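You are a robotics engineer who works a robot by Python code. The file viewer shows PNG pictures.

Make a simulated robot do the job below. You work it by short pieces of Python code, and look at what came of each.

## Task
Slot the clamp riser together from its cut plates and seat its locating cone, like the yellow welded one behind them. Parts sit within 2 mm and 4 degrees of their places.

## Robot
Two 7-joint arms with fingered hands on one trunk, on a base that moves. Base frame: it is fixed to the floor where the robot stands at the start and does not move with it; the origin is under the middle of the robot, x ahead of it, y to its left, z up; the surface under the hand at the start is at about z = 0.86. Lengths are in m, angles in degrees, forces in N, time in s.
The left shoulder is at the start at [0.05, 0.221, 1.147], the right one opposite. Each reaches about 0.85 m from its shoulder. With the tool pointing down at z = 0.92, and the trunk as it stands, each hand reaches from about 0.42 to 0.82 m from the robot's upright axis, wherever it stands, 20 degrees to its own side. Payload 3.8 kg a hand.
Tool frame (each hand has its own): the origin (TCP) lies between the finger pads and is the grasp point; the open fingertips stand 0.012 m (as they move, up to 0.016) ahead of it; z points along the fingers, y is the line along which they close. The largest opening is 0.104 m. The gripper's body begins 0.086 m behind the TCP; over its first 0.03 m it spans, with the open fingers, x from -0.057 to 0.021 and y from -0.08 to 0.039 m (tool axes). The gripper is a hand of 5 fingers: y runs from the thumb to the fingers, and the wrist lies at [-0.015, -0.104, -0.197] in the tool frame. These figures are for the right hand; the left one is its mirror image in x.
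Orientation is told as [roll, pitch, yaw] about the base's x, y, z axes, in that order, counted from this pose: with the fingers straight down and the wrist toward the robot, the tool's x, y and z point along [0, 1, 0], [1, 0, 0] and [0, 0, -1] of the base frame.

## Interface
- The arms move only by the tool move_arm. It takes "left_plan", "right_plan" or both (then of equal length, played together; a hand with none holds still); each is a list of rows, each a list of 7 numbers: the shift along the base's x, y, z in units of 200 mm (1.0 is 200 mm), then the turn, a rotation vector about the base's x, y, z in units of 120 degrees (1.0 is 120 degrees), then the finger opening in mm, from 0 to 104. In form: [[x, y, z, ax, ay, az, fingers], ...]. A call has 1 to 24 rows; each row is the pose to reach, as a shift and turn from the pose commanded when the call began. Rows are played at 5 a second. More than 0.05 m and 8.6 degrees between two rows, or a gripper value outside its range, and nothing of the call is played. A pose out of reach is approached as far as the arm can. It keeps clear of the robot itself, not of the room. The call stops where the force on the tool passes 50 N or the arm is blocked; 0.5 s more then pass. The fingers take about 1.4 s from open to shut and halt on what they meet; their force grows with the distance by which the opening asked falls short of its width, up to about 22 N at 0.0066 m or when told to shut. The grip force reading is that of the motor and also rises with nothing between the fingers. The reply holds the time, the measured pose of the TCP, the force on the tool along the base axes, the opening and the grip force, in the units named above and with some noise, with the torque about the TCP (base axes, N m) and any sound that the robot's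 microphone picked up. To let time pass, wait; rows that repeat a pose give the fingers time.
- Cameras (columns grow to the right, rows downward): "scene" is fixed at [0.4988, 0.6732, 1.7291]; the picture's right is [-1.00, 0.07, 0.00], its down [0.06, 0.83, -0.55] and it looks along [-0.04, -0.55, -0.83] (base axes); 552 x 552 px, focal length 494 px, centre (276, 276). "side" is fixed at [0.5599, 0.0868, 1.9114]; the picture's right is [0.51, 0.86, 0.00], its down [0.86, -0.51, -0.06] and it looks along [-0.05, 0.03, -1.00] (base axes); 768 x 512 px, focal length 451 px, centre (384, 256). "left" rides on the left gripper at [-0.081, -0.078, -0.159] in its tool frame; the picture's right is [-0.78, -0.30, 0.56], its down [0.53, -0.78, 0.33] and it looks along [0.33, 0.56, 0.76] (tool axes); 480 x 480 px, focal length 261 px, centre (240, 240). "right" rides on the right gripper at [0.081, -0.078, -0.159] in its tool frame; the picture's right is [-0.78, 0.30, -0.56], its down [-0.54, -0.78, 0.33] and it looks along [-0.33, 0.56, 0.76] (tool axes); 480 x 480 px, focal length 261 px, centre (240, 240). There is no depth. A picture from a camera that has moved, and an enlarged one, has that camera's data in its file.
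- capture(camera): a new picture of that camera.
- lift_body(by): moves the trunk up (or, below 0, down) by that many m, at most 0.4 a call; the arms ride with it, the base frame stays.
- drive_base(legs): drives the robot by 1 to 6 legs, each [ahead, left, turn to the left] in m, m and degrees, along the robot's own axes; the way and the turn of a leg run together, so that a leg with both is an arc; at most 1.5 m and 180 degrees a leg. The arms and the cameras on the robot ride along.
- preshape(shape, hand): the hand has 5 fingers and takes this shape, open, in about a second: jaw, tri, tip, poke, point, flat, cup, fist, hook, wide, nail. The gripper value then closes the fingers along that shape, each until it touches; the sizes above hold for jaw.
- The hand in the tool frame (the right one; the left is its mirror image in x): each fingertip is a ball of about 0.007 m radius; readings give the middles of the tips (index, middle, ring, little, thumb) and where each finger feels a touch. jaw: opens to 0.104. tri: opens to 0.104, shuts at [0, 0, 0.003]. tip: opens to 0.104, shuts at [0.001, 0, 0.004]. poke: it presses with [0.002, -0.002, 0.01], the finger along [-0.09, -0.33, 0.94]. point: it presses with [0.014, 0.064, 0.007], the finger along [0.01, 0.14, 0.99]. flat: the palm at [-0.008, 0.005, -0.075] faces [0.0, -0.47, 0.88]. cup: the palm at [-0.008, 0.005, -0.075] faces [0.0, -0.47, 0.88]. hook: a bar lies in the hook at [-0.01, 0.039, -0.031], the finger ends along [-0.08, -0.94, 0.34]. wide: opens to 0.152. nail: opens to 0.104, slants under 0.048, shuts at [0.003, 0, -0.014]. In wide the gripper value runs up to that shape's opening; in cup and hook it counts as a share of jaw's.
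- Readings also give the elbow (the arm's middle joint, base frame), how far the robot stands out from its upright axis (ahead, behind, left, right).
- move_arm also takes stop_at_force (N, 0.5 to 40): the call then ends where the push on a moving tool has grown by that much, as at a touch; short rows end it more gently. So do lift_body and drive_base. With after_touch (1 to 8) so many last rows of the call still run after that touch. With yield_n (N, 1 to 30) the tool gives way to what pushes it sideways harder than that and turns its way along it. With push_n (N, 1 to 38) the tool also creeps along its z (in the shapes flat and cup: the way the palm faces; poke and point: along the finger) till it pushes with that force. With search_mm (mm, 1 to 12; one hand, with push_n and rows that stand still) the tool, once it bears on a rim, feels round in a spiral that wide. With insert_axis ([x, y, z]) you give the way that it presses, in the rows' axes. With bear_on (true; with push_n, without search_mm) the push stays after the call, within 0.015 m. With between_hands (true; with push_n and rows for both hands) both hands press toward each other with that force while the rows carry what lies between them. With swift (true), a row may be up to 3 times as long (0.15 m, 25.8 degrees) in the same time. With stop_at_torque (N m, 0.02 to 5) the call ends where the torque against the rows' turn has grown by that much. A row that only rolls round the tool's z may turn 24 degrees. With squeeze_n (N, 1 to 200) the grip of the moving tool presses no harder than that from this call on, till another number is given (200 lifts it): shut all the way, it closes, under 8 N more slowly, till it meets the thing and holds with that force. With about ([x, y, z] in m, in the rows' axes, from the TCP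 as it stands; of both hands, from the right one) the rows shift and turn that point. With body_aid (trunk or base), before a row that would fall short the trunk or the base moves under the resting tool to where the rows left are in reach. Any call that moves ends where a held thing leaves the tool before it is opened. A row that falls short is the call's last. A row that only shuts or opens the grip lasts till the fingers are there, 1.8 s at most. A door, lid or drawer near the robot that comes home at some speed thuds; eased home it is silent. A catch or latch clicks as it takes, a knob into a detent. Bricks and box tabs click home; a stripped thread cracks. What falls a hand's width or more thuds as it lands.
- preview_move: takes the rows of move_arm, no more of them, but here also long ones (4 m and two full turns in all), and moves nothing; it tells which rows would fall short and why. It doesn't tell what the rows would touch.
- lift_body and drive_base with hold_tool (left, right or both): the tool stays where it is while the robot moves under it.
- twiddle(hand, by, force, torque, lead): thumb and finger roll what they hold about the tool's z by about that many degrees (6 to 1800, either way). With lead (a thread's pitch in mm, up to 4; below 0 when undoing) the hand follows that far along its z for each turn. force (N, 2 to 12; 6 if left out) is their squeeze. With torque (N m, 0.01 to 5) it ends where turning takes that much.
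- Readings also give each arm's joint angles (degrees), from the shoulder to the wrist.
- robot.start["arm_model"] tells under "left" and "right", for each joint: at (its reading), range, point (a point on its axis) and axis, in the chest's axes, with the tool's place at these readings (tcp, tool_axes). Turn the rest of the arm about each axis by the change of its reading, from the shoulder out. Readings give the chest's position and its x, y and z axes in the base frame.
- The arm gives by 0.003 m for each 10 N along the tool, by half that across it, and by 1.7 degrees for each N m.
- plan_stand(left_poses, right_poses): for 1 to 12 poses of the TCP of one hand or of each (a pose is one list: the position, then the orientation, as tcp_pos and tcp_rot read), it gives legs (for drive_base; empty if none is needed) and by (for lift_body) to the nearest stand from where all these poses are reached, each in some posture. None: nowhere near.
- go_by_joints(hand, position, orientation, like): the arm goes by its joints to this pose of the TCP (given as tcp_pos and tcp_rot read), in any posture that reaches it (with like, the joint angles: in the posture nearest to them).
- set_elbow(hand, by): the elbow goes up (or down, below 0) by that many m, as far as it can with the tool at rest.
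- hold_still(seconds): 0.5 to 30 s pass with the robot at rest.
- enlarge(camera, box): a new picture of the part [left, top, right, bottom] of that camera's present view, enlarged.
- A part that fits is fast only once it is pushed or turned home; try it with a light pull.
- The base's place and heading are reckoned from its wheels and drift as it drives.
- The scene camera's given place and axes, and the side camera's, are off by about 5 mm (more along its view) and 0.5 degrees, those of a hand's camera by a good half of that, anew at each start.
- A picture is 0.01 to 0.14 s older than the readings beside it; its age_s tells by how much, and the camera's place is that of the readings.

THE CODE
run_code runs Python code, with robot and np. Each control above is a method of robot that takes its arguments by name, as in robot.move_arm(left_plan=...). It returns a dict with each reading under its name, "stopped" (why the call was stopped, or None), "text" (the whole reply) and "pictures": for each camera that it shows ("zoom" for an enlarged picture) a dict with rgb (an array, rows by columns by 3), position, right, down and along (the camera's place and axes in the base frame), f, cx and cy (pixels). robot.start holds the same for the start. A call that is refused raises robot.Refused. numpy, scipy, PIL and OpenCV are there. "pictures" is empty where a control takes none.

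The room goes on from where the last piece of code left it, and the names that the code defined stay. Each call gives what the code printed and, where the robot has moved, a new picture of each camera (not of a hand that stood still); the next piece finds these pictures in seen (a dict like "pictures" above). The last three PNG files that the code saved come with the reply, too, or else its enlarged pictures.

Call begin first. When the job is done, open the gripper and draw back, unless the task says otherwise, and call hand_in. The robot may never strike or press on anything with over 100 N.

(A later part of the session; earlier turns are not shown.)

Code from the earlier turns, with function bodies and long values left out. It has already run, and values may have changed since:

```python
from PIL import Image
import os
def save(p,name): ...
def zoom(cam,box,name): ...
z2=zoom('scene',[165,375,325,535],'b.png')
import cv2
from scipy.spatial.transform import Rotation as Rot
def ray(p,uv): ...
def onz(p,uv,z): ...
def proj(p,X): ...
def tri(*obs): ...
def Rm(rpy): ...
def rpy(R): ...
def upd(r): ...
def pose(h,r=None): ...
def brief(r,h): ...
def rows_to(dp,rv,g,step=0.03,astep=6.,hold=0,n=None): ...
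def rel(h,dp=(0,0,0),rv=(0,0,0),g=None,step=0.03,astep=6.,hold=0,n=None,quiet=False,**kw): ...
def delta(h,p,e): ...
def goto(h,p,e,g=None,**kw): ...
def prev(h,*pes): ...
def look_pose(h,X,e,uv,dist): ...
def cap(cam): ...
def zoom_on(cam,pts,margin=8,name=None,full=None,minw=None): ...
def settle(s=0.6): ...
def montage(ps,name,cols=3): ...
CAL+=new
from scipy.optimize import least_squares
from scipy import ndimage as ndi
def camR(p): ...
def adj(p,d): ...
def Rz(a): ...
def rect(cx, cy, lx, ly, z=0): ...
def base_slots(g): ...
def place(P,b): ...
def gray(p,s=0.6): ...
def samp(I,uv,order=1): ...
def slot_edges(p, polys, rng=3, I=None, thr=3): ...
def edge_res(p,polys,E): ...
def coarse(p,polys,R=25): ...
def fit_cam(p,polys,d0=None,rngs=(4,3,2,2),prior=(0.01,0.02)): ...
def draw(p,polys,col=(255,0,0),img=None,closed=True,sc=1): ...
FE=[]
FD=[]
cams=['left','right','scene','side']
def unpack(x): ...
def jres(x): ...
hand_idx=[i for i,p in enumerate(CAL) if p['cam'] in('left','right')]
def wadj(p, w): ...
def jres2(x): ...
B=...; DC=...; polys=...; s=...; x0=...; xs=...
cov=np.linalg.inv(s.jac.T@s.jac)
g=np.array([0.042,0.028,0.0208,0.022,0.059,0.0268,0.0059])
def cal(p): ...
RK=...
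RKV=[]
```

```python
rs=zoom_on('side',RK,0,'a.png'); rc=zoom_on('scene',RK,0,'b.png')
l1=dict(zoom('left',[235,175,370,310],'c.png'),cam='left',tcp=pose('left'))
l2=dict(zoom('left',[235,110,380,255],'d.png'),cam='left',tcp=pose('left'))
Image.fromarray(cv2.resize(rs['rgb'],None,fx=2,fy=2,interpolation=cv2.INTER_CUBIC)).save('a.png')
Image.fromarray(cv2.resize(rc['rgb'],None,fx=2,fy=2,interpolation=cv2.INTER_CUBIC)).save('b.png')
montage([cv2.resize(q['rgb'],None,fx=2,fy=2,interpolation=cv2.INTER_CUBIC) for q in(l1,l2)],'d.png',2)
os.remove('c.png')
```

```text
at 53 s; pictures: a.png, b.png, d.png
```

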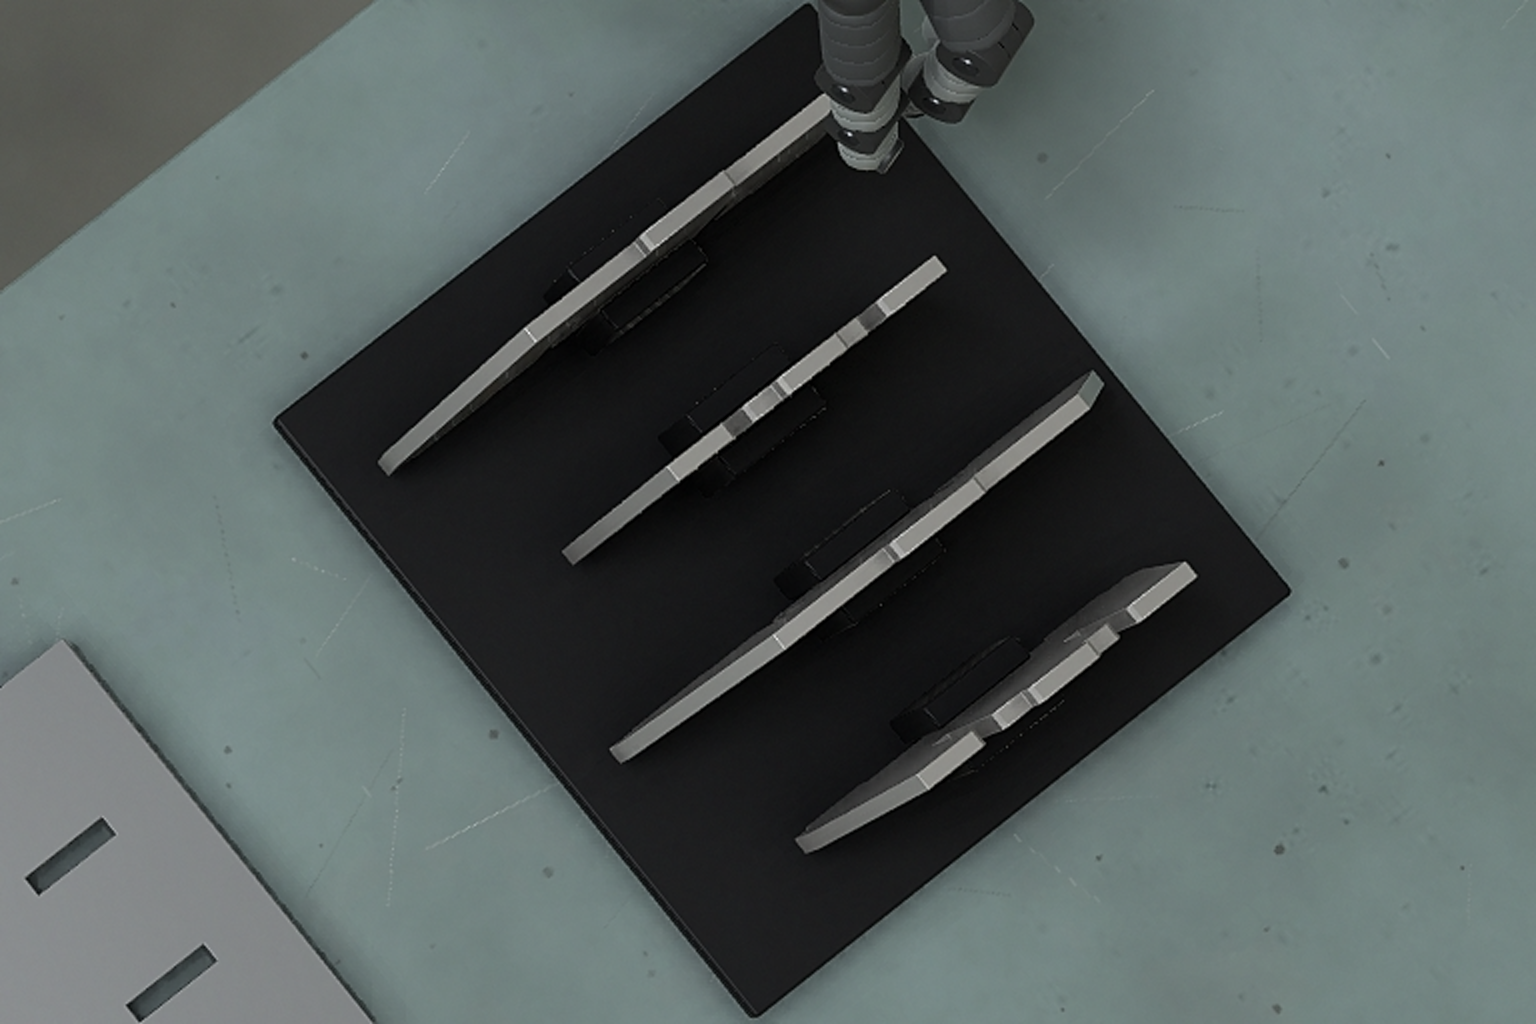

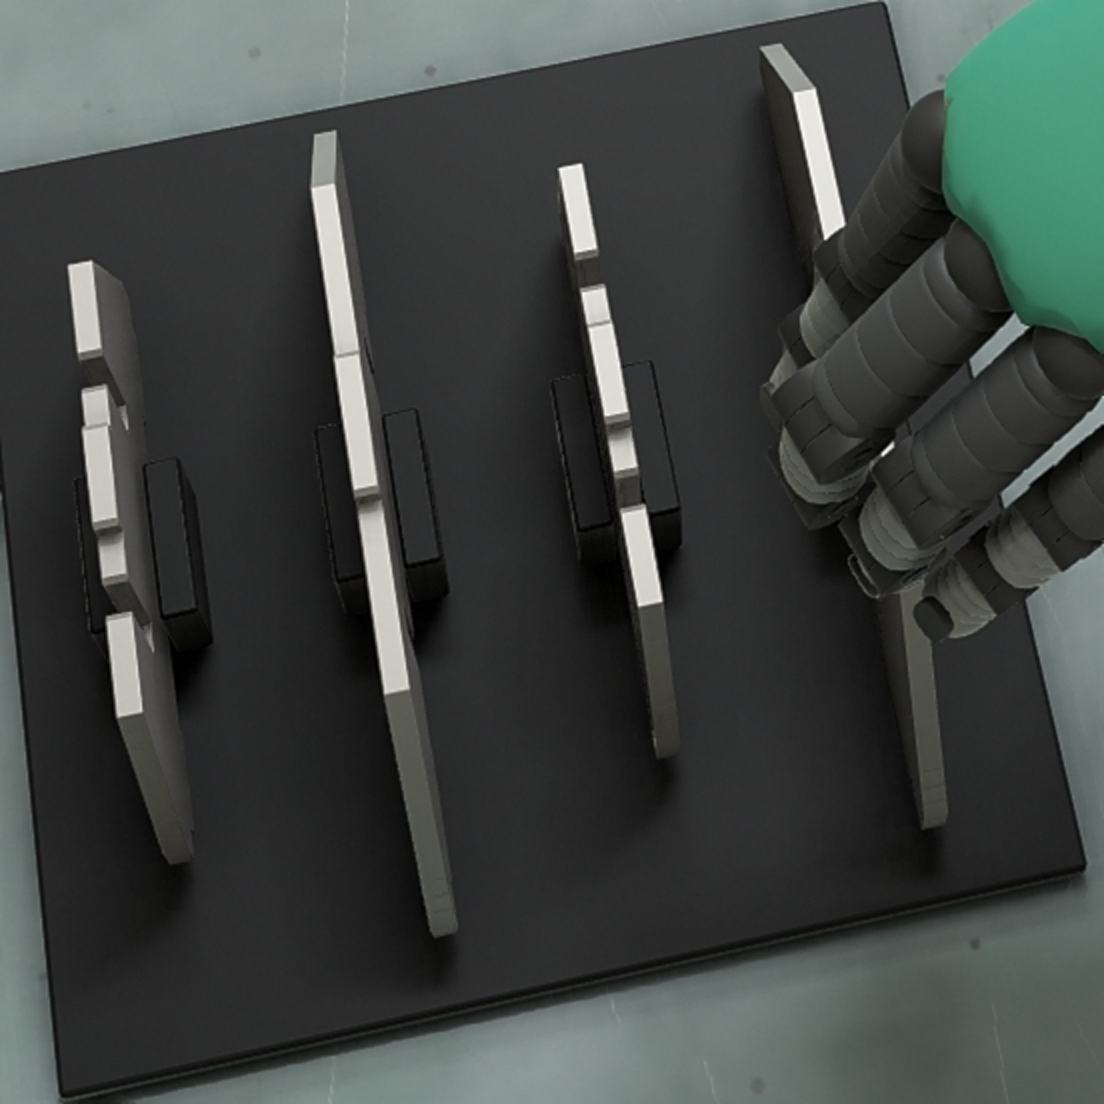

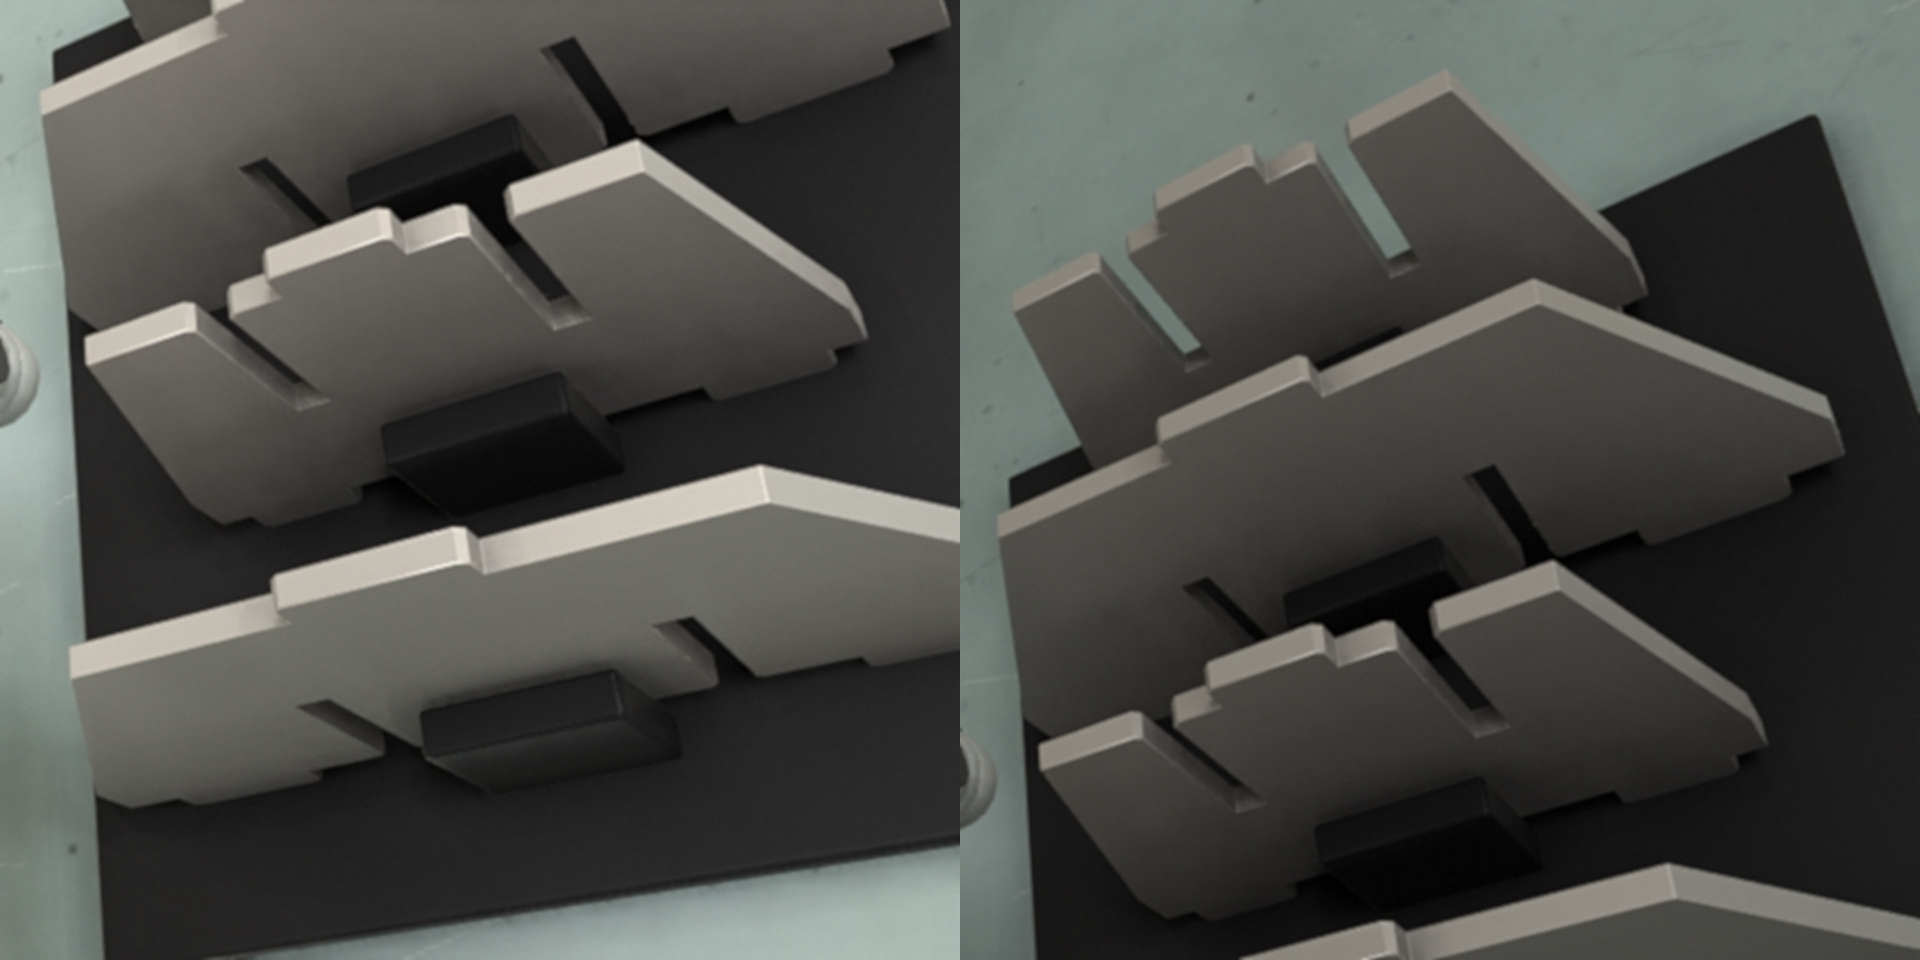

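```python
h2=lambda *u:np.mean(u,0)/2
cs,cc,c1,c2=cal(rs),cal(rc),cal(l1),cal(l2)
SH={2:[tri((cs,h2((673,473))),(cc,h2((570,165))),(c1,h2((645,170),(640,141)))),tri((cs,h2((941,263))),(cc,h2((651,603))),(c1,h2((86,367),(86,339))))],
4:[tri((cs,h2((923,781))),(cc,h2((80,263))),(c2,h2((493,94),(489,70)))),tri((cs,h2((1191,568))),(cc,h2((130,713))),(c2,h2((53,316),(51,294))))],
3:[tri((cs,h2((779,641))),(cc,h2((323,184))),(c2,h2((579,303),(575,279)))),tri((cs,h2((1084,403))),(cc,h2((397,691))),(c2,h2((38,540),(37,516))))],
1:[tri((cs,h2((529,335))),(cc,h2((804,91))),(c1,h2((770,502),(761,465)))),tri((cal(dict(z2,cam='scene')),(440,281)),(c1,h2((72,680),(70,648))))]}
PL={}
for k,(a,b) in sorted(SH.items()):
    d=b[0]-a[0];PL[k]=np.r_[(a[0]+b[0])/2,np.degrees(np.arctan2(-d[0],d[1]))]
    print(k,a,b,np.linalg.norm(d),PL[k])
def rectify(p,o,ex,ey,xr,yr,res=0.000125):
    xs=np.arange(xr[0],xr[1],res)+res/2;ys=np.arange(yr[1],yr[0],-res)-res/2
    X=o+xs[None,:,None]*ex+ys[:,None,None]*ey
    uv=proj(p,X).astype(np.float32)-0.5
    return cv2.remap(np.asarray(p['rgb']),uv[...,0],uv[...,1],cv2.INTER_CUBIC)
def grid(im,xr,yr,res=0.000125,st=0.01):
    im=im.copy()
    for x in np.arange(np.ceil(xr[0]/st)*st,xr[1],st):
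        u=int((x-xr[0])/res);im[::4,min(u,im.shape[1]-1)]=(255,255,0);cv2.putText(im,'%d'%round(x*1000),(u+2,12),0,0.4,(255,255,0))
    for y in np.arange(np.ceil(yr[0]/st)*st,yr[1],st):
        v=int((yr[1]-y)/res);im[min(v,im.shape[0]-1),::4]=(255,255,0);cv2.putText(im,'%d'%round(y*1000),(2,v-2),0,0.4,(255,255,0))
    return im
ims=[]
for k,c in((2,c1),(3,c2)):
    R=Rz(PL[k][3]);xr=(-0.09,0.09);yr=(-0.085,0.012)
    ims.append(grid(np.clip(rectify(c,PL[k][:3]-0.0025*R[:,0],-R[:,1],R[:,2],xr,yr)*1.5,0,255).astype(np.uint8),xr,yr))
montage(ims,'a.png',1)
```

```text
1 (array([0.4668, 0.3932, 0.9417]), [0.000698109391150367, 0.0008136946970489334, 0.0012225939443808746]) (array([0.4552, 0.4919, 0.9418]), [0.0004021869803904404, 0.0004021869803905306]) 0.09936169767264595 [0.461  0.4426 0.9417 6.6666]
2 (array([0.5156, 0.4055, 0.9423]), [0.0006368564462294242, 0.0007904073947218111, 0.0012707261616118608]) (array([0.5045, 0.4929, 0.9422]), [0.00041159624882115847, 0.0005591029207822806, 0.0009208489160195035]) 0.08809036622016025 [0.51   0.4492 0.9423 7.2629]
3 (array([0.5658, 0.4058, 0.9427]), [0.0005168202807775944, 0.0008177521050977884, 0.0011873797739367536]) (array([0.5536, 0.5052, 0.9421]), [0.00021167811355240007, 0.0006858158927628017, 0.0008333970947598594]) 0.10010377565810664 [0.5597 0.4555 0.9424 7.0391]
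4 (array([0.6147, 0.4183, 0.9421]), [0.0006117963896784858, 0.0007897967156050928, 0.0012869330551683396]) (array([0.6035, 0.5055, 0.9425]), [0.0005008405345198154, 0.0005093242744789603, 0.0008908471681899988]) 0.08794131095539619 [0.6091 0.4619 0.9423 7.3138]
at 53 s; pictures: a.png
```

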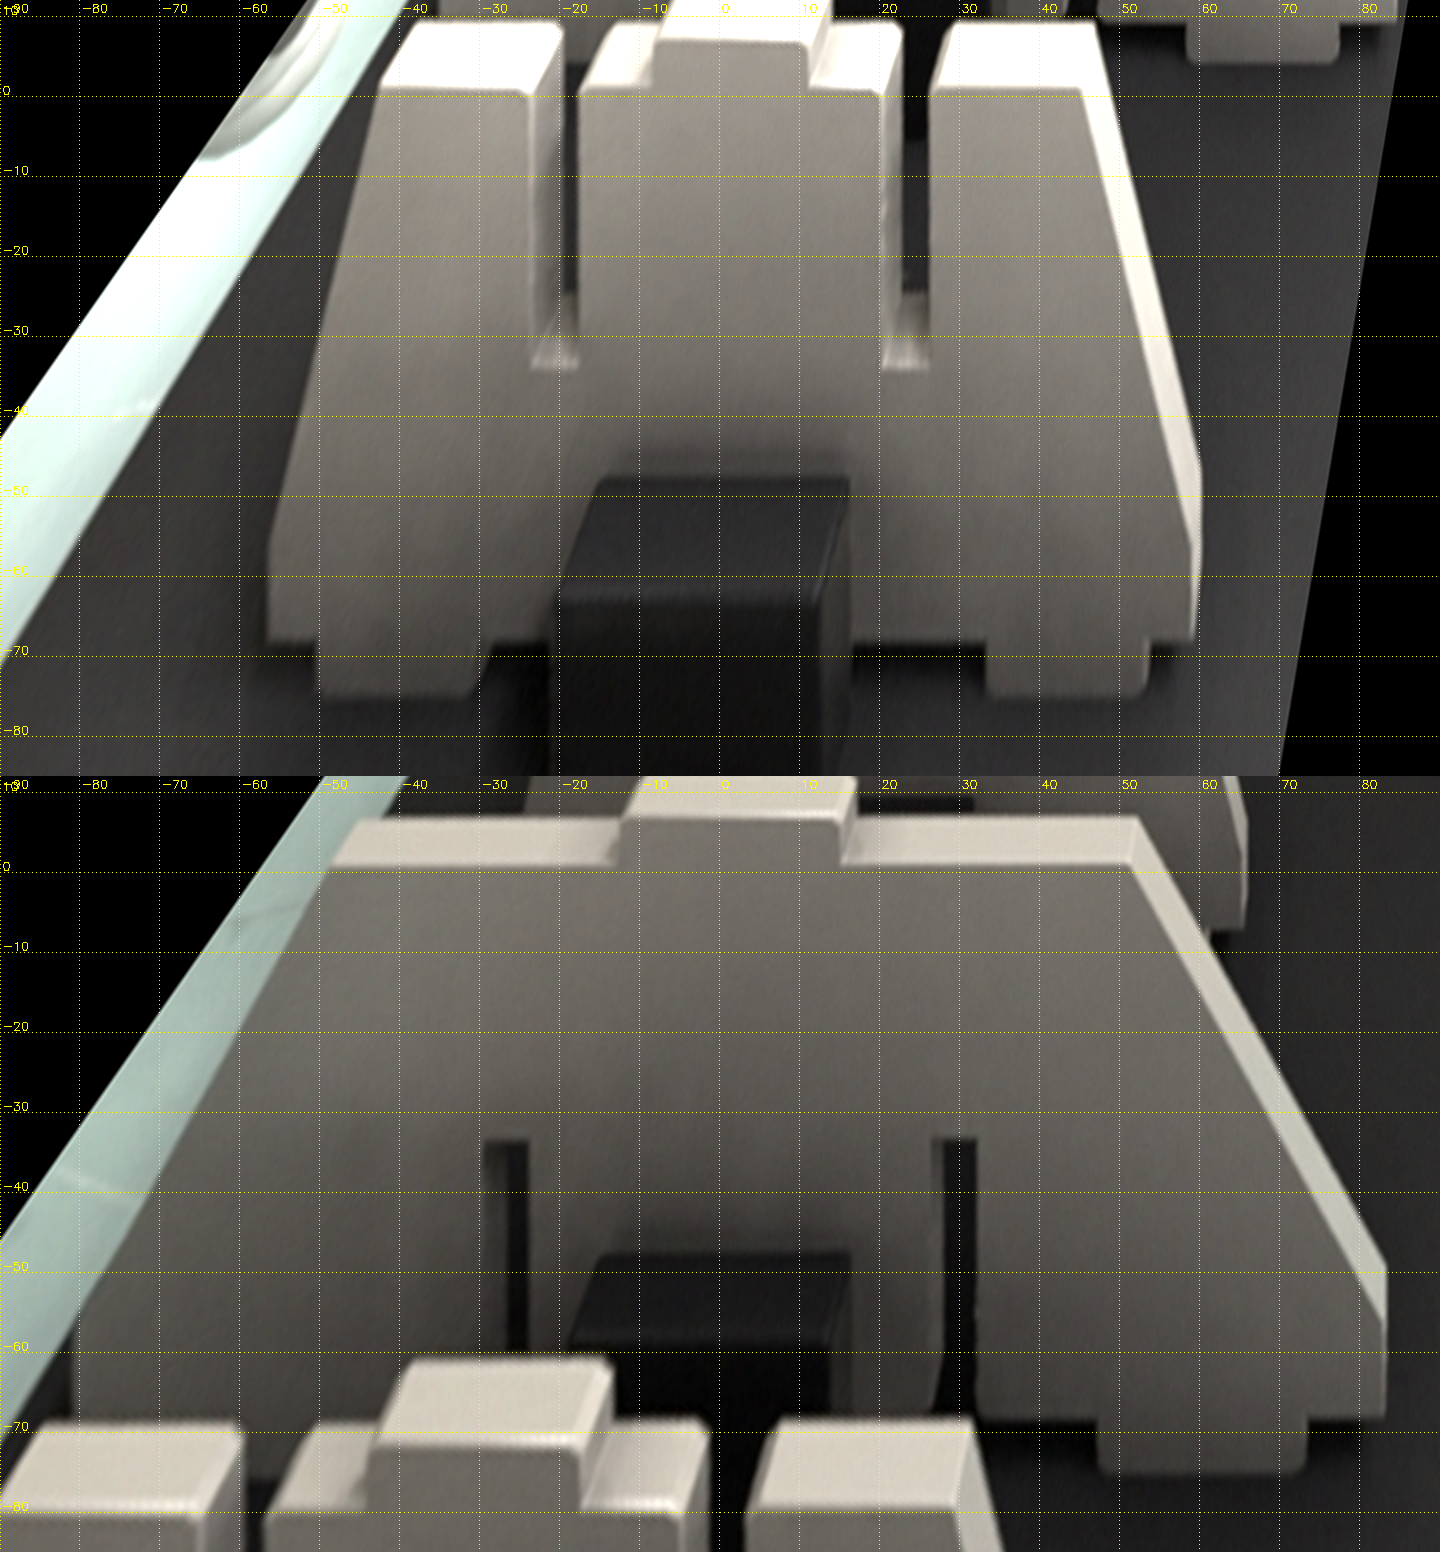

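```python
goto('left',[0.51,0.449,1.02],[0,0,7.3],hold=1)
r=upd(robot.preshape(shape='tri',hand='left'));print(r['left_fingertips'],r['left_finger_gap'])
for gg in (40,25,5):
    r=rel('left',g=gg,hold=3);print(r['left_fingertips'])
r=rel('left',g=28,hold=3);print(r['left_fingertips'])
q=zoom_on('scene',[pose('left')[0]+d for d in([0.08,0.08,0.12],[-0.08,-0.08,-0.05])],5,'a.png')
```

```text
left t 54.4 pos [0.5117, 0.448, 1.0172] rot [-0.2, 0.4, 7.3] F [0.4, -0.2, -0.1] T [0.01, 0.02, 0.02] gap 0.1034 gf 0.0 stopped None
[[-0.0081, 0.0577, 0.0027], [0.0093, 0.0587, 0.0041], [0.025, -0.007, -0.0516], [0.0364, -0.0082, -0.0551], [-0.0001, -0.0593, 0.0026]] 0.102
left t 57.2 pos [0.513, 0.448, 1.0172] rot [-0.2, 0.4, 7.3] F [0.6, -0.4, 0.6] T [-0.02, -0.02, -0.01] gap 0.0405 gf 0.1 stopped None
[[-0.0086, 0.0267, 0.0038], [0.0091, 0.0262, 0.0045], [0.0253, -0.0076, -0.0547], [0.0374, -0.0089, -0.0622], [0.0003, -0.0283, 0.0036]]
left t 58.8 pos [0.513, 0.448, 1.0172] rot [-0.2, 0.4, 7.3] F [0.0, -0.8, -0.8] T [-0.02, -0.01, 0.01] gap 0.0227 gf 0.1 stopped None
[[-0.008, 0.0194, 0.0047], [0.0091, 0.0208, 0.0041], [0.0253, -0.0076, -0.0547], [0.0361, -0.0078, -0.0623], [-0.0005, -0.0201, 0.0033]]
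left t 60.3 pos [0.513, 0.448, 1.0172] rot [-0.2, 0.4, 7.3] F [-0.3, 0.2, -0.2] T [-0.02, 0.04, 0.03] gap 0.0041 gf 0.0 stopped None
[[-0.0087, 0.0086, 0.0034], [0.009, 0.0096, 0.0041], [0.0253, -0.0076, -0.0547], [0.0361, -0.0078, -0.0623], [-0.0004, -0.0106, 0.0024]]
left t 61.9 pos [0.513, 0.448, 1.0172] rot [-0.2, 0.4, 7.3] F [-0.5, 0.4, -0.1] T [0.0, -0.03, -0.04] gap 0.0269 gf 0.0 stopped None
[[-0.0097, 0.0213, 0.0046], [0.0086, 0.021, 0.004], [0.0253, -0.0076, -0.0547], [0.0361, -0.0078, -0.0623], [0.0001, -0.0214, 0.0032]]
at 62 s; pictures: scene, left, side, a.png
```

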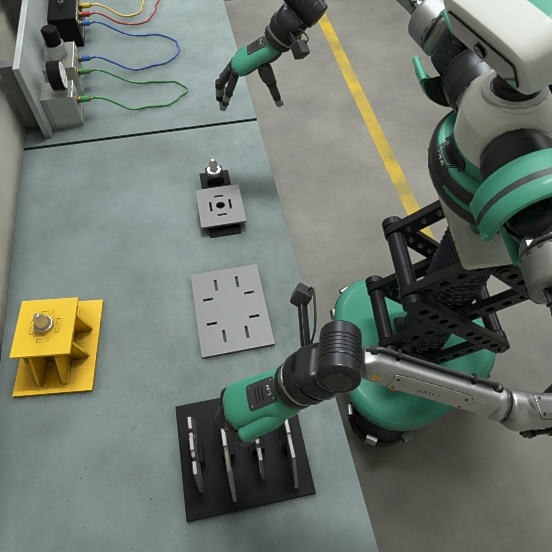

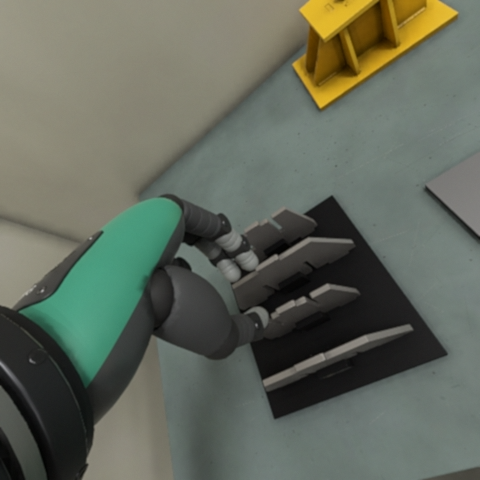

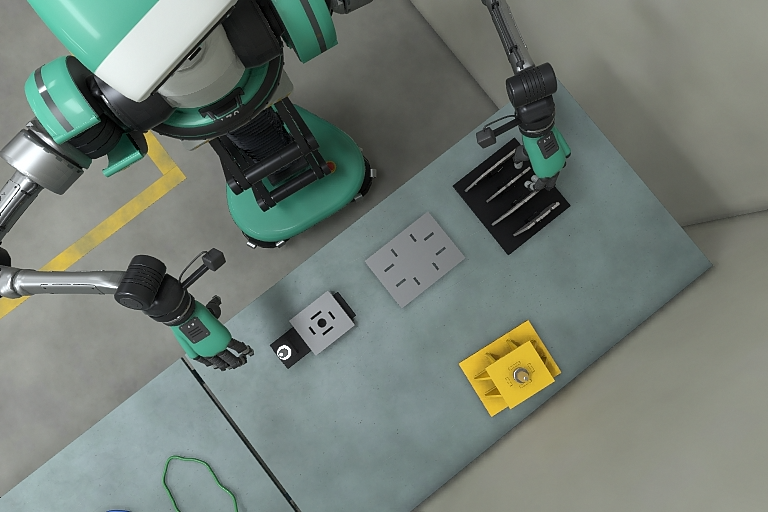

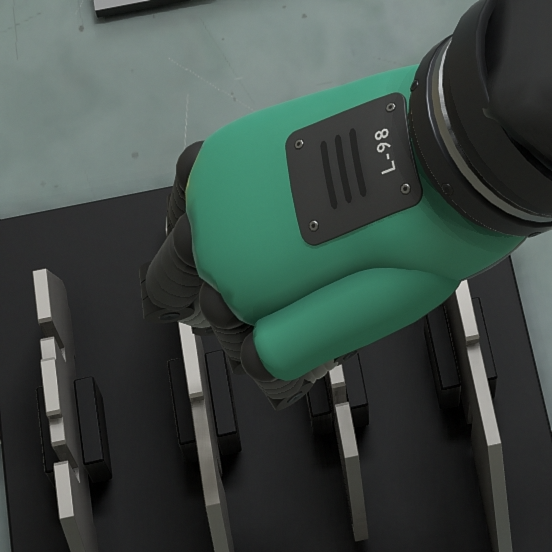

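```python
def sym(half): # half outline from bottom centre to top centre, +u side
    h=np.array(half,float);return np.vstack([h,h[::-1]*[-1,1]])*1e-3
def short_outline(H=69.5,td=7,tt=5.8):
    return sym([(32,0),(32,-td+1),(33,-td),(51,-td),(52,-td+1),(52,0),(58,0),(58,12),(44,H),(25.9,H),(24.9,H-1),(24.9,H/2-.3),(19.1,H/2-.3),(19.1,H-1),(18.1,H),(9.8,H),(9.8,H+tt-1),(8.8,H+tt)])
def long_outline(H=69.5,td=7,tt=5.8):
    return sym([(24.1,0),(25.1,1),(25.1,H/2+.3),(30.9,H/2+.3),(30.9,1),(31.9,0),(46,0),(46,-td+1),(47,-td),(71,-td),(72,-td+1),(72,0),(82,0),(82,12),(50,H),(14,H),(14,H+tt-1),(13,H+tt)])
class Prism:
    # loops in (u,v), extruded along w; axes maps (u,v,w)->local xyz
    def __init__(s,loops,w0,w1,axes):
        s.loops=[np.array(l) for l in loops];s.w=(w0,w1);s.A=np.array(axes,float)
        allp=np.vstack(s.loops);s.o=allp.min(0)-0.002;s.res=1e-4
        sz=((allp.max(0)+0.002-s.o)/s.res).astype(int);s.mask=np.zeros((sz[1],sz[0]),np.uint8)
        for i,l in enumerate(s.loops): cv2.fillPoly(s.mask,[np.round(((l-s.o)/s.res-.5)*16).astype(np.int32)],1 if i==0 else 0,shift=4)
        s.mask=cv2.erode(s.mask,np.ones((3,3),np.uint8))
        P=[];T=[];s.segs=[]
        for l in s.loops:
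            for j in range(len(l)):
                a,b,c=l[j],l[(j+1)%len(l)],l[j-1]
                for w in s.w: s.segs.append((s.A@np.r_[a,w],s.A@np.r_[b,w]))
                d1=(b-a)/np.linalg.norm(b-a);d0=(a-c)/np.linalg.norm(a-c)
                if d1@d0<0.9:s.segs.append((s.A@np.r_[a,w0],s.A@np.r_[a,w1]))
    def samples(s,ds=0.002,minl=0.003,m=0.0008):
        P=[];T=[]
        for a,b in s.segs:
            L=np.linalg.norm(b-a)
            if L<minl:continue
            n=max(2,int(L/ds))
            for t in np.linspace(m,L-m,n):P.append(a+(b-a)*t/L);T.append((b-a)/L)
        return np.array(P),np.array(T)
    def hides(s,Tm,X,C):
        R,t=Tm;x=(X-t)@R@s.A;c=(C-t)@R@s.A;d=c-x
        dz=np.where(abs(d[:,2])<1e-9,1e-9,d[:,2])
        ta=(s.w[0]+1e-4-x[:,2])/dz;tb=(s.w[1]-1e-4-x[:,2])/dz
        t0=np.clip(np.minimum(ta,tb),0,1);t1=np.clip(np.maximum(ta,tb),0,1);t1=np.minimum(t1,t0+0.15/np.linalg.norm(d,axis=1))
        hid=np.zeros(len(X),bool)
        for f in np.linspace(0,1,25):
            q=x[:,:2]+d[:,:2]*(t0+(t1-t0)*f)[:,None];i=np.floor((q-s.o)/s.res).astype(int)
            ok=(t1>t0+1e-9)&(i>=0).all(1)&(i[:,0]<s.mask.shape[1])&(i[:,1]<s.mask.shape[0])
            hid[ok]|=s.mask[i[ok,1],i[ok,0]]>0
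        return hid
AV=[[0,0,1],[1,0,0],[0,1,0]]
MS=Prism([short_outline()],-0.0025,0.0025,AV);ML=Prism([long_outline()],-0.0025,0.0025,AV)
MB=Prism([rect(0,0,0.139,0.189)[:,:2]]+[P[:,:2] for P in base_slots(g)],-0.008,0,np.eye(3))
def T4(b): return (Rz(b[3]),np.array(b[:3],float))
def Tadj(T,d): return (T[0]@Rot.from_rotvec(d[3:6]).as_matrix(),T[1]+T[0]@d[:3])
def visible(p,X,occ):
    v=np.ones(len(X),bool)
    for M,T in occ:v&=~M.hides(T,X,np.array(p['position']))
    return v
def overlay(p,objs,occ=None,sc=2,gain=1.0,cols=((255,0,0),(0,255,255),(255,255,0),(0,255,0),(255,0,255),(255,128,0))):
    im=np.clip(cv2.resize(np.asarray(p['rgb']),None,fx=sc,fy=sc,interpolation=cv2.INTER_CUBIC)*gain,0,255).astype(np.uint8)
    for k,(M,T) in enumerate(objs):
        P,_=M.samples(0.001,0.001,0);X=P@T[0].T+T[1];v=visible(p,X,occ or objs)
        for u in proj(p,X[v])*sc:
            i,j=int(u[0]),int(u[1])
            if 0<=i<im.shape[1] and 0<=j<im.shape[0]:im[j,i]=cols[k%len(cols)]
    return im
def find_edges(p,M,T,occ,rng,keep=None,thr=2.5,ds=0.002):
    if '_I' not in p:p['_I']=[ndi.gaussian_filter(np.asarray(p['rgb'])[...,c].astype(float),0.7) for c in range(3)]
    P,D=M.samples(ds);X=P@T[0].T+T[1];v=visible(p,X,[(M,T)]+list(occ))
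    if keep is not None:v&=keep(P,p)
    U=proj(p,X);t=proj(p,X+D@T[0].T*1e-4)-U;tl=np.linalg.norm(t,axis=1);t/=tl[:,None];n=np.c_[-t[:,1],t[:,0]]
    H,W=p['_I'][0].shape;v&=(U>rng+3).all(1)&(U[:,0]<W-rng-3)&(U[:,1]<H-rng-3)&(tl>0.25*np.median(tl))
    P,U,t,n=P[v],U[v],t[v],n[v]
    o=np.arange(-rng-1,rng+1.01,0.25);pts=U[:,None]+o[None,:,None]*n[:,None];G2=0
    for I in p['_I']:
        f=lambda d:sum(samp(I,pts+(n*d+t*e)[:,None]) for e in(-1.2,0,1.2))/3
        G2=G2+(f(.5)-f(-.5))**2
    Gm=np.sqrt(G2/3);out=[]
    for k in range(len(P)):
        gr=Gm[k];pk=[i for i in range(2,len(o)-2) if gr[i]>=gr[i-1] and gr[i]>gr[i+1] and gr[i]>thr]
        if not pk:continue
        i=max(pk,key=lambda i:gr[i]*np.exp(-0.5*(o[i]/rng)**2))
        lo,hi=max(0,i-3),min(len(o),i+4);w=np.clip(gr[lo:hi]-0.7*gr[i],0,None)
        out.append(np.r_[P[k],U[k]+n[k]*(o[lo:hi]@w/w.sum()),n[k],min(1,gr[i]/8)])
    return np.array(out).reshape(-1,8)
def eres(p,T,E): return ((proj(p,E[:,:3]@T[0].T+T[1])-E[:,3:5])*E[:,5:7]).sum(1)*E[:,7]
def fit_obj(views,M,T,occ=(),rngs=(6,4,2.5,2),keep=None,prior=(0.003,0.05),verbose=True):
    d=np.zeros(6);pr=np.r_[[prior[0]]*3,[prior[1]]*3] if len(prior)==2 else np.array(prior)
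    for rng in rngs:
        Es=[find_edges(p,M,Tadj(T,d),occ,rng,keep) for p in views]
        s=least_squares(lambda x:np.concatenate([eres(p,Tadj(T,x),E) for p,E in zip(views,Es)]+[x/pr]),d,loss='cauchy',f_scale=max(0.5,rng/4),x_scale=[1e-3]*3+[1e-2]*3);d=s.x
    T2=Tadj(T,d)
    if verbose:print('  fit',[(len(E),round(float(np.median(abs(eres(p,T2,E)))),2)) if len(E) else 0 for p,E in zip(views,Es)])
    return T2
def show(T,name=''):
    print(name,(T[1]*1000).round(2),Rot.from_matrix(T[0]).as_euler('xyz',degrees=True).round(2))
MOD={1:ML,2:MS,3:ML,4:MS}
TP={k:T4([*PL[k][:2],PL[k][2]-0.0695,7.3]) for k in PL}
noholder=lambda P,p:~((abs(P[:,1])<0.026)&(P[:,2]<0.03))
for k in TP:
    occ=[(MOD[j],TP[j]) for j in TP if j!=k]
    for vs in ([c1,c2],[cal(RKV[1])],[cal(RKV[0])],[cs,cal(dict(z2,cam='scene'))]):
        show(fit_obj(vs,MOD[k],TP[k],occ,keep=noholder),k)
Tk={k:fit_obj([c1,c2],MOD[k],TP[k],[(MOD[j],TP[j]) for j in TP if j!=k],keep=noholder) for k in TP}
montage([overlay(c,[(MOD[k],Tk[k]) for k in Tk]) for c in(c1,c2)],'a.png',2)
```

```text
fit [(279, 0.15), (94, 0.16)]
1 [460.94 441.83 873.3 ] [-0.1   0.09  7.17]
  fit [(359, 0.19)]
1 [459.89 443.68 871.27] [0.02 0.09 7.3 ]
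  fit [(259, 0.17)]
1 [459.81 443.49 872.23] [0.06 0.05 7.17]
  fit [(299, 0.19), (300, 0.2)]
1 [460.06 443.28 870.81] [ 0.06 -0.06  7.26]
  fit [(358, 0.25), (357, 0.22)]
2 [510.51 448.14 873.4 ] [-0.07  0.08  7.14]
  fit [(358, 0.24)]
2 [509.39 449.92 871.72] [-0.04  0.07  7.2 ]
  fit [(290, 0.17)]
2 [509.56 449.78 872.33] [ 0.07 -0.01  7.21]
  fit [(374, 0.13), (304, 0.24)]
2 [509.72 449.68 871.43] [-0.02  0.    7.24]
  fit [(176, 0.23), (325, 0.24)]
3 [560.01 454.37 873.47] [-0.1   0.12  7.12]
  fit [(384, 0.29)]
3 [558.8  456.32 871.8 ] [-0.11  0.07  7.2 ]
  fit [(352, 0.22)]
3 [558.94 455.99 873.45] [-0.03 -0.11  7.24]
  fit [(271, 0.44), (247, 0.24)]
3 [561.98 456.5  871.72] [ 0.07 -2.1   7.23]
  fit [(6, 0.25), (280, 0.3)]
4 [609.18 460.57 873.22] [-0.21  0.63  7.01]
  fit [(322, 0.28)]
4 [608.39 462.56 870.79] [-0.19  0.49  7.16]
  fit [(319, 0.16)]
4 [608.68 462.22 872.4 ] [ 0.01 -0.06  7.22]
  fit [(332, 0.12), (304, 0.15)]
4 [609.07 462.65 871.76] [0.08 0.   7.26]
  fit [(279, 0.15), (94, 0.16)]
  fit [(358, 0.25), (357, 0.22)]
  fit [(176, 0.23), (325, 0.24)]
  fit [(6, 0.25), (280, 0.3)]
at 62 s; pictures: a.png
```

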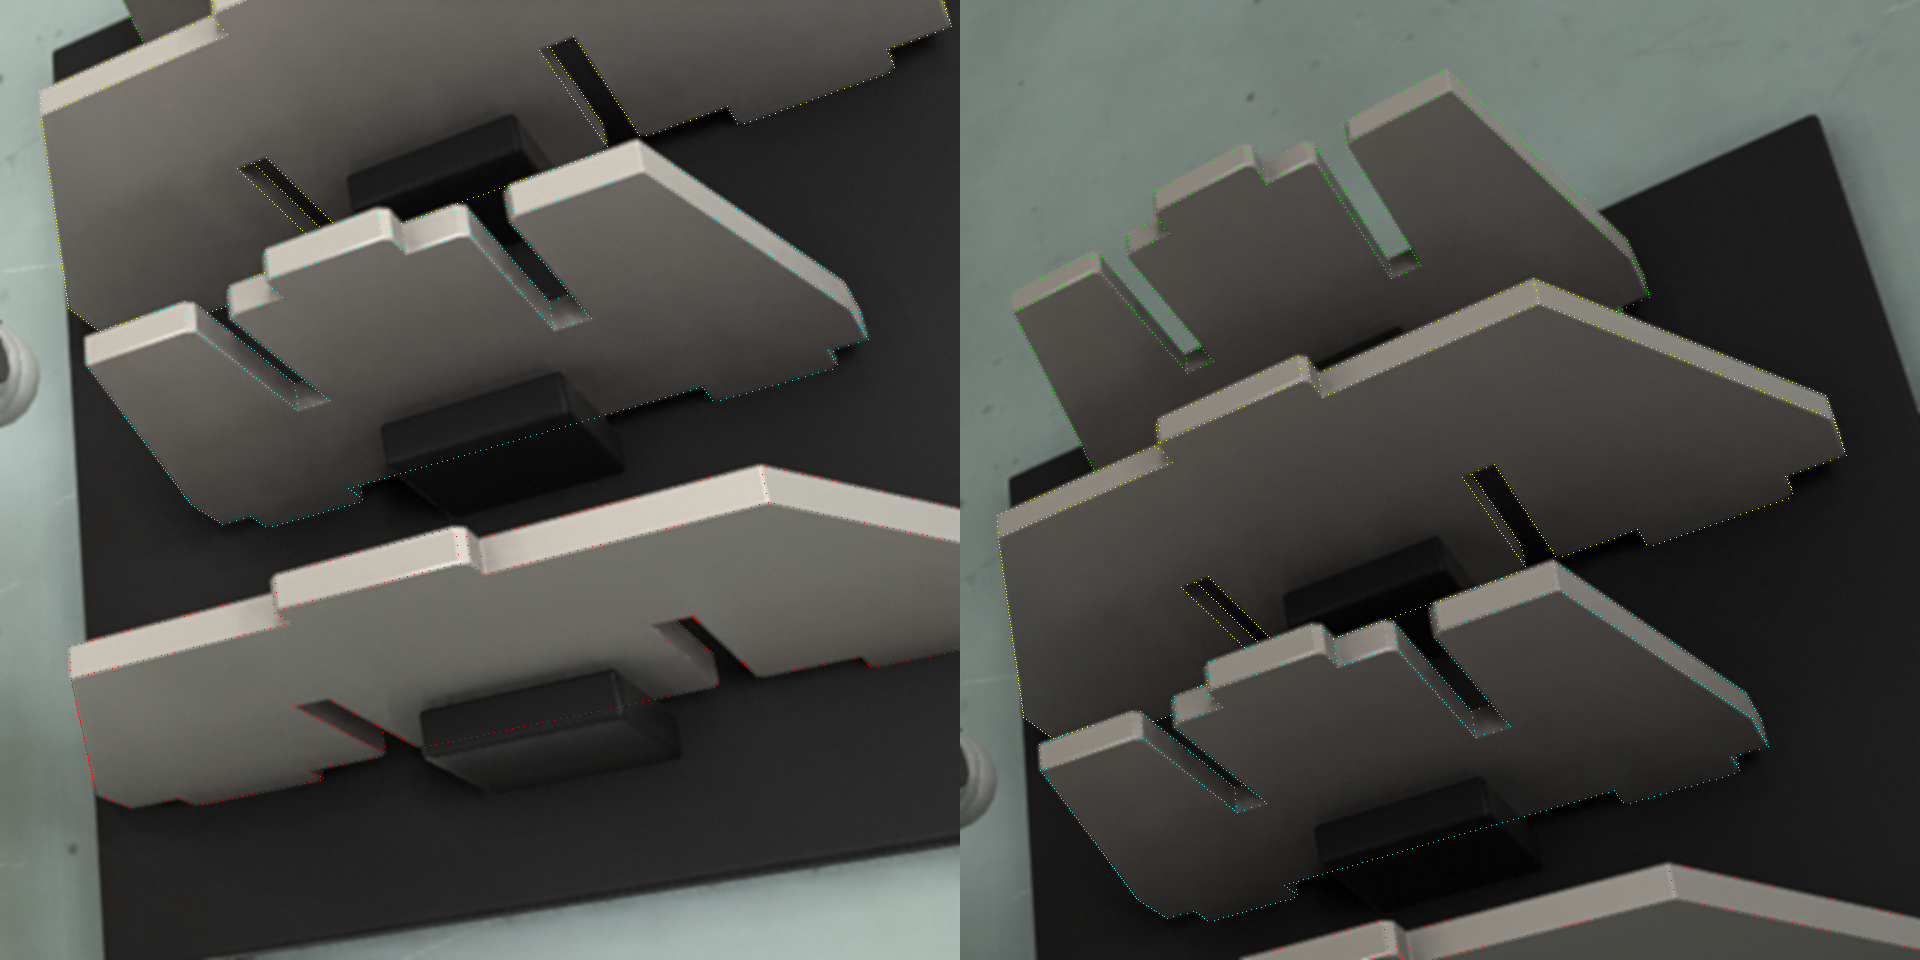

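```python
TP={1:T4([0.4600,0.4434,0.872,7.22]),2:T4([0.5096,0.4497,0.872,7.22]),3:T4([0.5592,0.4561,0.872,7.22]),4:T4([0.6088,0.4624,0.872,7.22])}
r=goto('left',[0.5096,0.4497,0.968],[0,0,7.2],g=24,step=0.015,hold=2)
r=goto('left',[0.5096,0.4497,0.962],[0,0,7.2],hold=2)
r=goto('left',[0.5096,0.4497,0.9275],[0,0,7.2],step=0.005,hold=2,stop_at_force=5)
r=settle();brief(r,'left');print(r['left_fingertips'])
q=zoom('left',[190,180,430,420],'a.png')
```

```text
left t 63.2 pos [0.5088, 0.4506, 0.9696] rot [0.2, -0.2, 7.3] F [0.1, 0.4, -0.2] T [-0.03, 0.01, 0.01] gap 0.0249 gf 0.0 stopped None
left t 63.9 pos [0.5089, 0.4489, 0.9617] rot [-0.3, -0.2, 7.2] F [-0.3, 0.0, 0.7] T [-0.02, -0.04, -0.02] gap 0.0249 gf 0.0 stopped None
left t 65.9 pos [0.5096, 0.4516, 0.9277] rot [0.3, 0.1, 7.2] F [-0.8, 0.6, 0.5] T [0.03, -0.08, 0.0] gap 0.0244 gf 0.1 stopped None
left t 66.5 pos [0.5097, 0.4516, 0.9277] rot [0.3, 0.1, 7.2] F [-0.6, 0.1, 1.0] T [0.01, -0.03, 0.03] gap 0.0244 gf 0.1 stopped None
[[-0.0098, 0.0194, 0.0045], [0.0088, 0.0193, 0.0045], [0.0253, -0.0076, -0.0547], [0.0372, -0.0085, -0.0612], [-0.0003, -0.0202, 0.0032]]
at 67 s; pictures: scene, left, side, a.png
```

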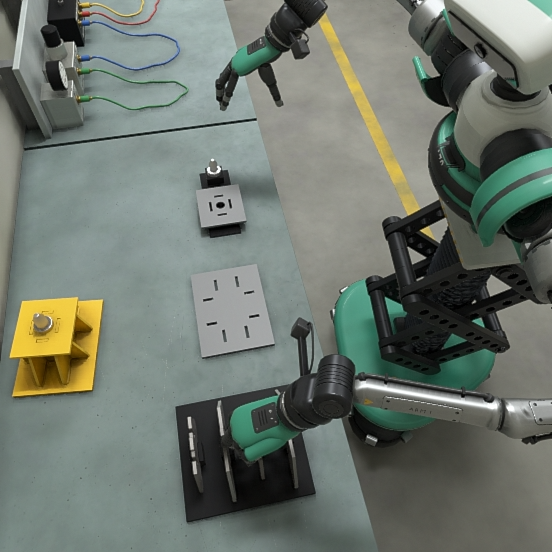

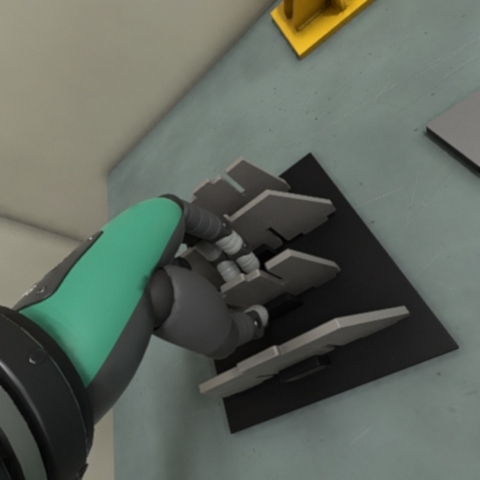

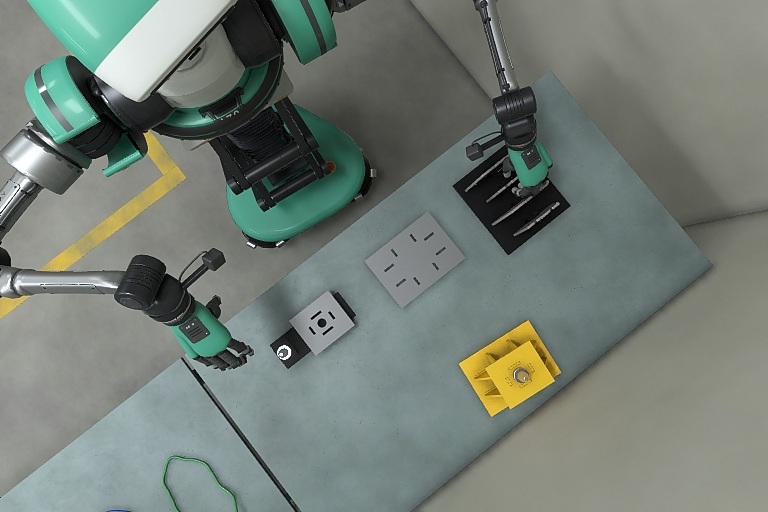

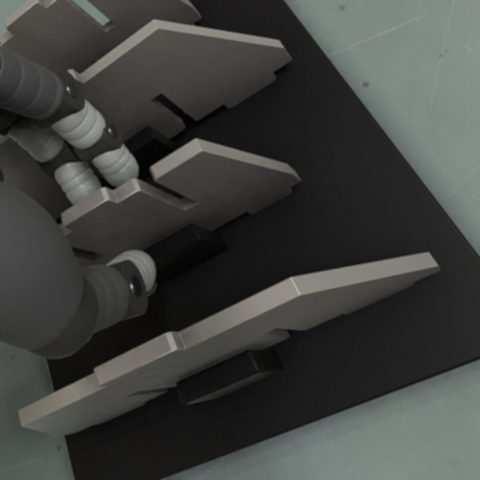

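```python
def in_tool(h,T,tcp=None):
    p,R=tcp or pose(h);return (R.T@T[0],R.T@(T[1]-p))
def from_tool(h,Tt):
    p,R=pose(h);return (R@Tt[0],p+R@Tt[1])
q=cal(dict(q,cam='left'))
T=fit_obj([q],MS,TP[2],[(MOD[j],TP[j]) for j in(1,3)],keep=lambda P,p:noholder(P,p)&(P[:,1]<0.005));show(T);print(in_tool('left',T)[1])
r=rel('left',[0,-0.001,0],hold=2)
r=rel('left',g=10,hold=1)
r=rel('left',g=0,hold=4)
print(r['text'])
```

```text
fit [(204, 0.26)]
 [509.63 449.25 873.93] [-0.03 -0.    7.05]
[-0.0026 -0.0003  0.0538]
left t 67.3 pos [0.5075, 0.4494, 0.9266] rot [0.3, 0.3, 7.1] F [-0.2, -0.6, 0.1] T [-0.01, -0.06, -0.04] gap 0.0245 gf 0.1 stopped None
left t 68.8 pos [0.5078, 0.4496, 0.9267] rot [0.3, 0.3, 7.1] F [-0.1, -0.4, -0.4] T [0.01, 0.01, 0.0] gap 0.0099 gf 0.0 stopped None
left t 71.1 pos [0.5077, 0.4497, 0.9264] rot [0.3, 0.3, 7.1] F [1.4, 0.1, 0.0] T [0.0, -0.02, 0.01] gap 0.0 gf 22.3 stopped None
t: 71.1
left_tcp_pos: [0.5077, 0.4497, 0.9264]
left_tcp_rot: [0.3, 0.3, 7.1]
left_ft_force: [1.4, 0.1, 0.0]
left_mean force: [0.47, 0.0, 0.15]
left_ft_torque: [0.0, -0.02, 0.01]
left_finger_gap: 0.0
left_gripper_force: 22.3
left_shape: tri
left_fingertips: [[-0.0069, 0.0075, 0.0045], [0.01, 0.007, 0.0036], [0.0255, -0.0061, -0.065], [0.0366, -0.0074, -0.0702], [0.0006, -0.0068, 0.0024]]
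left_touch: [[-0.0067, 0.0024, 0.0037], [0.0106, 0.0026, 0.0042], -, -, [-0.0003, -0.0018, 0.0024]]
left_joint angles: [41.5, 89.4, -37.0, 105.6, 71.3, -53.6, 29.2]
left_elbow: [0.0807, 0.5127, 1.1425]
right_tcp_pos: [0.4815, -0.1991, 1.0613]
right_tcp_rot: [0.1, -0.3, 0.1]
right_ft_force: [0.0, 0.3, -0.6]
right_mean force: [0.05, -0.14, 0.1]
right_ft_torque: [-0.01, -0.02, 0.02]
right_finger_gap: 0.1038
right_gripper_force: 0.1
right_shape: jaw
right_fingertips: [[0.0064, 0.0583, 0.0024], [-0.0118, 0.0585, 0.004], [-0.028, 0.0594, -0.0001], [-0.0429, 0.0571, -0.019], [0.0001, -0.0589, 0.002]]
right_joint angles: [116.7, 66.5, -90.3, 124.3, -106.0, 79.8, -120.7]
right_elbow: [0.1842, -0.4768, 1.1944]
left joints allow a turn about the tool's z of: [120.0, -170.0]
trunk travel left (down, up): [-0.225, 0.231]
robot x, y, heading: [-0.0004, 0.0003, 0.1]
stands out: [0.558, 0.316, 0.572, 0.542]
chest position: [0.0122, 0.0007, 1.1535]
chest axes: [[0.9902, -0.0001, -0.1399], [0.0, 1.0, -0.0003], [0.1399, 0.0003, 0.9902]]
at 71 s; pictures: scene, left, side
```

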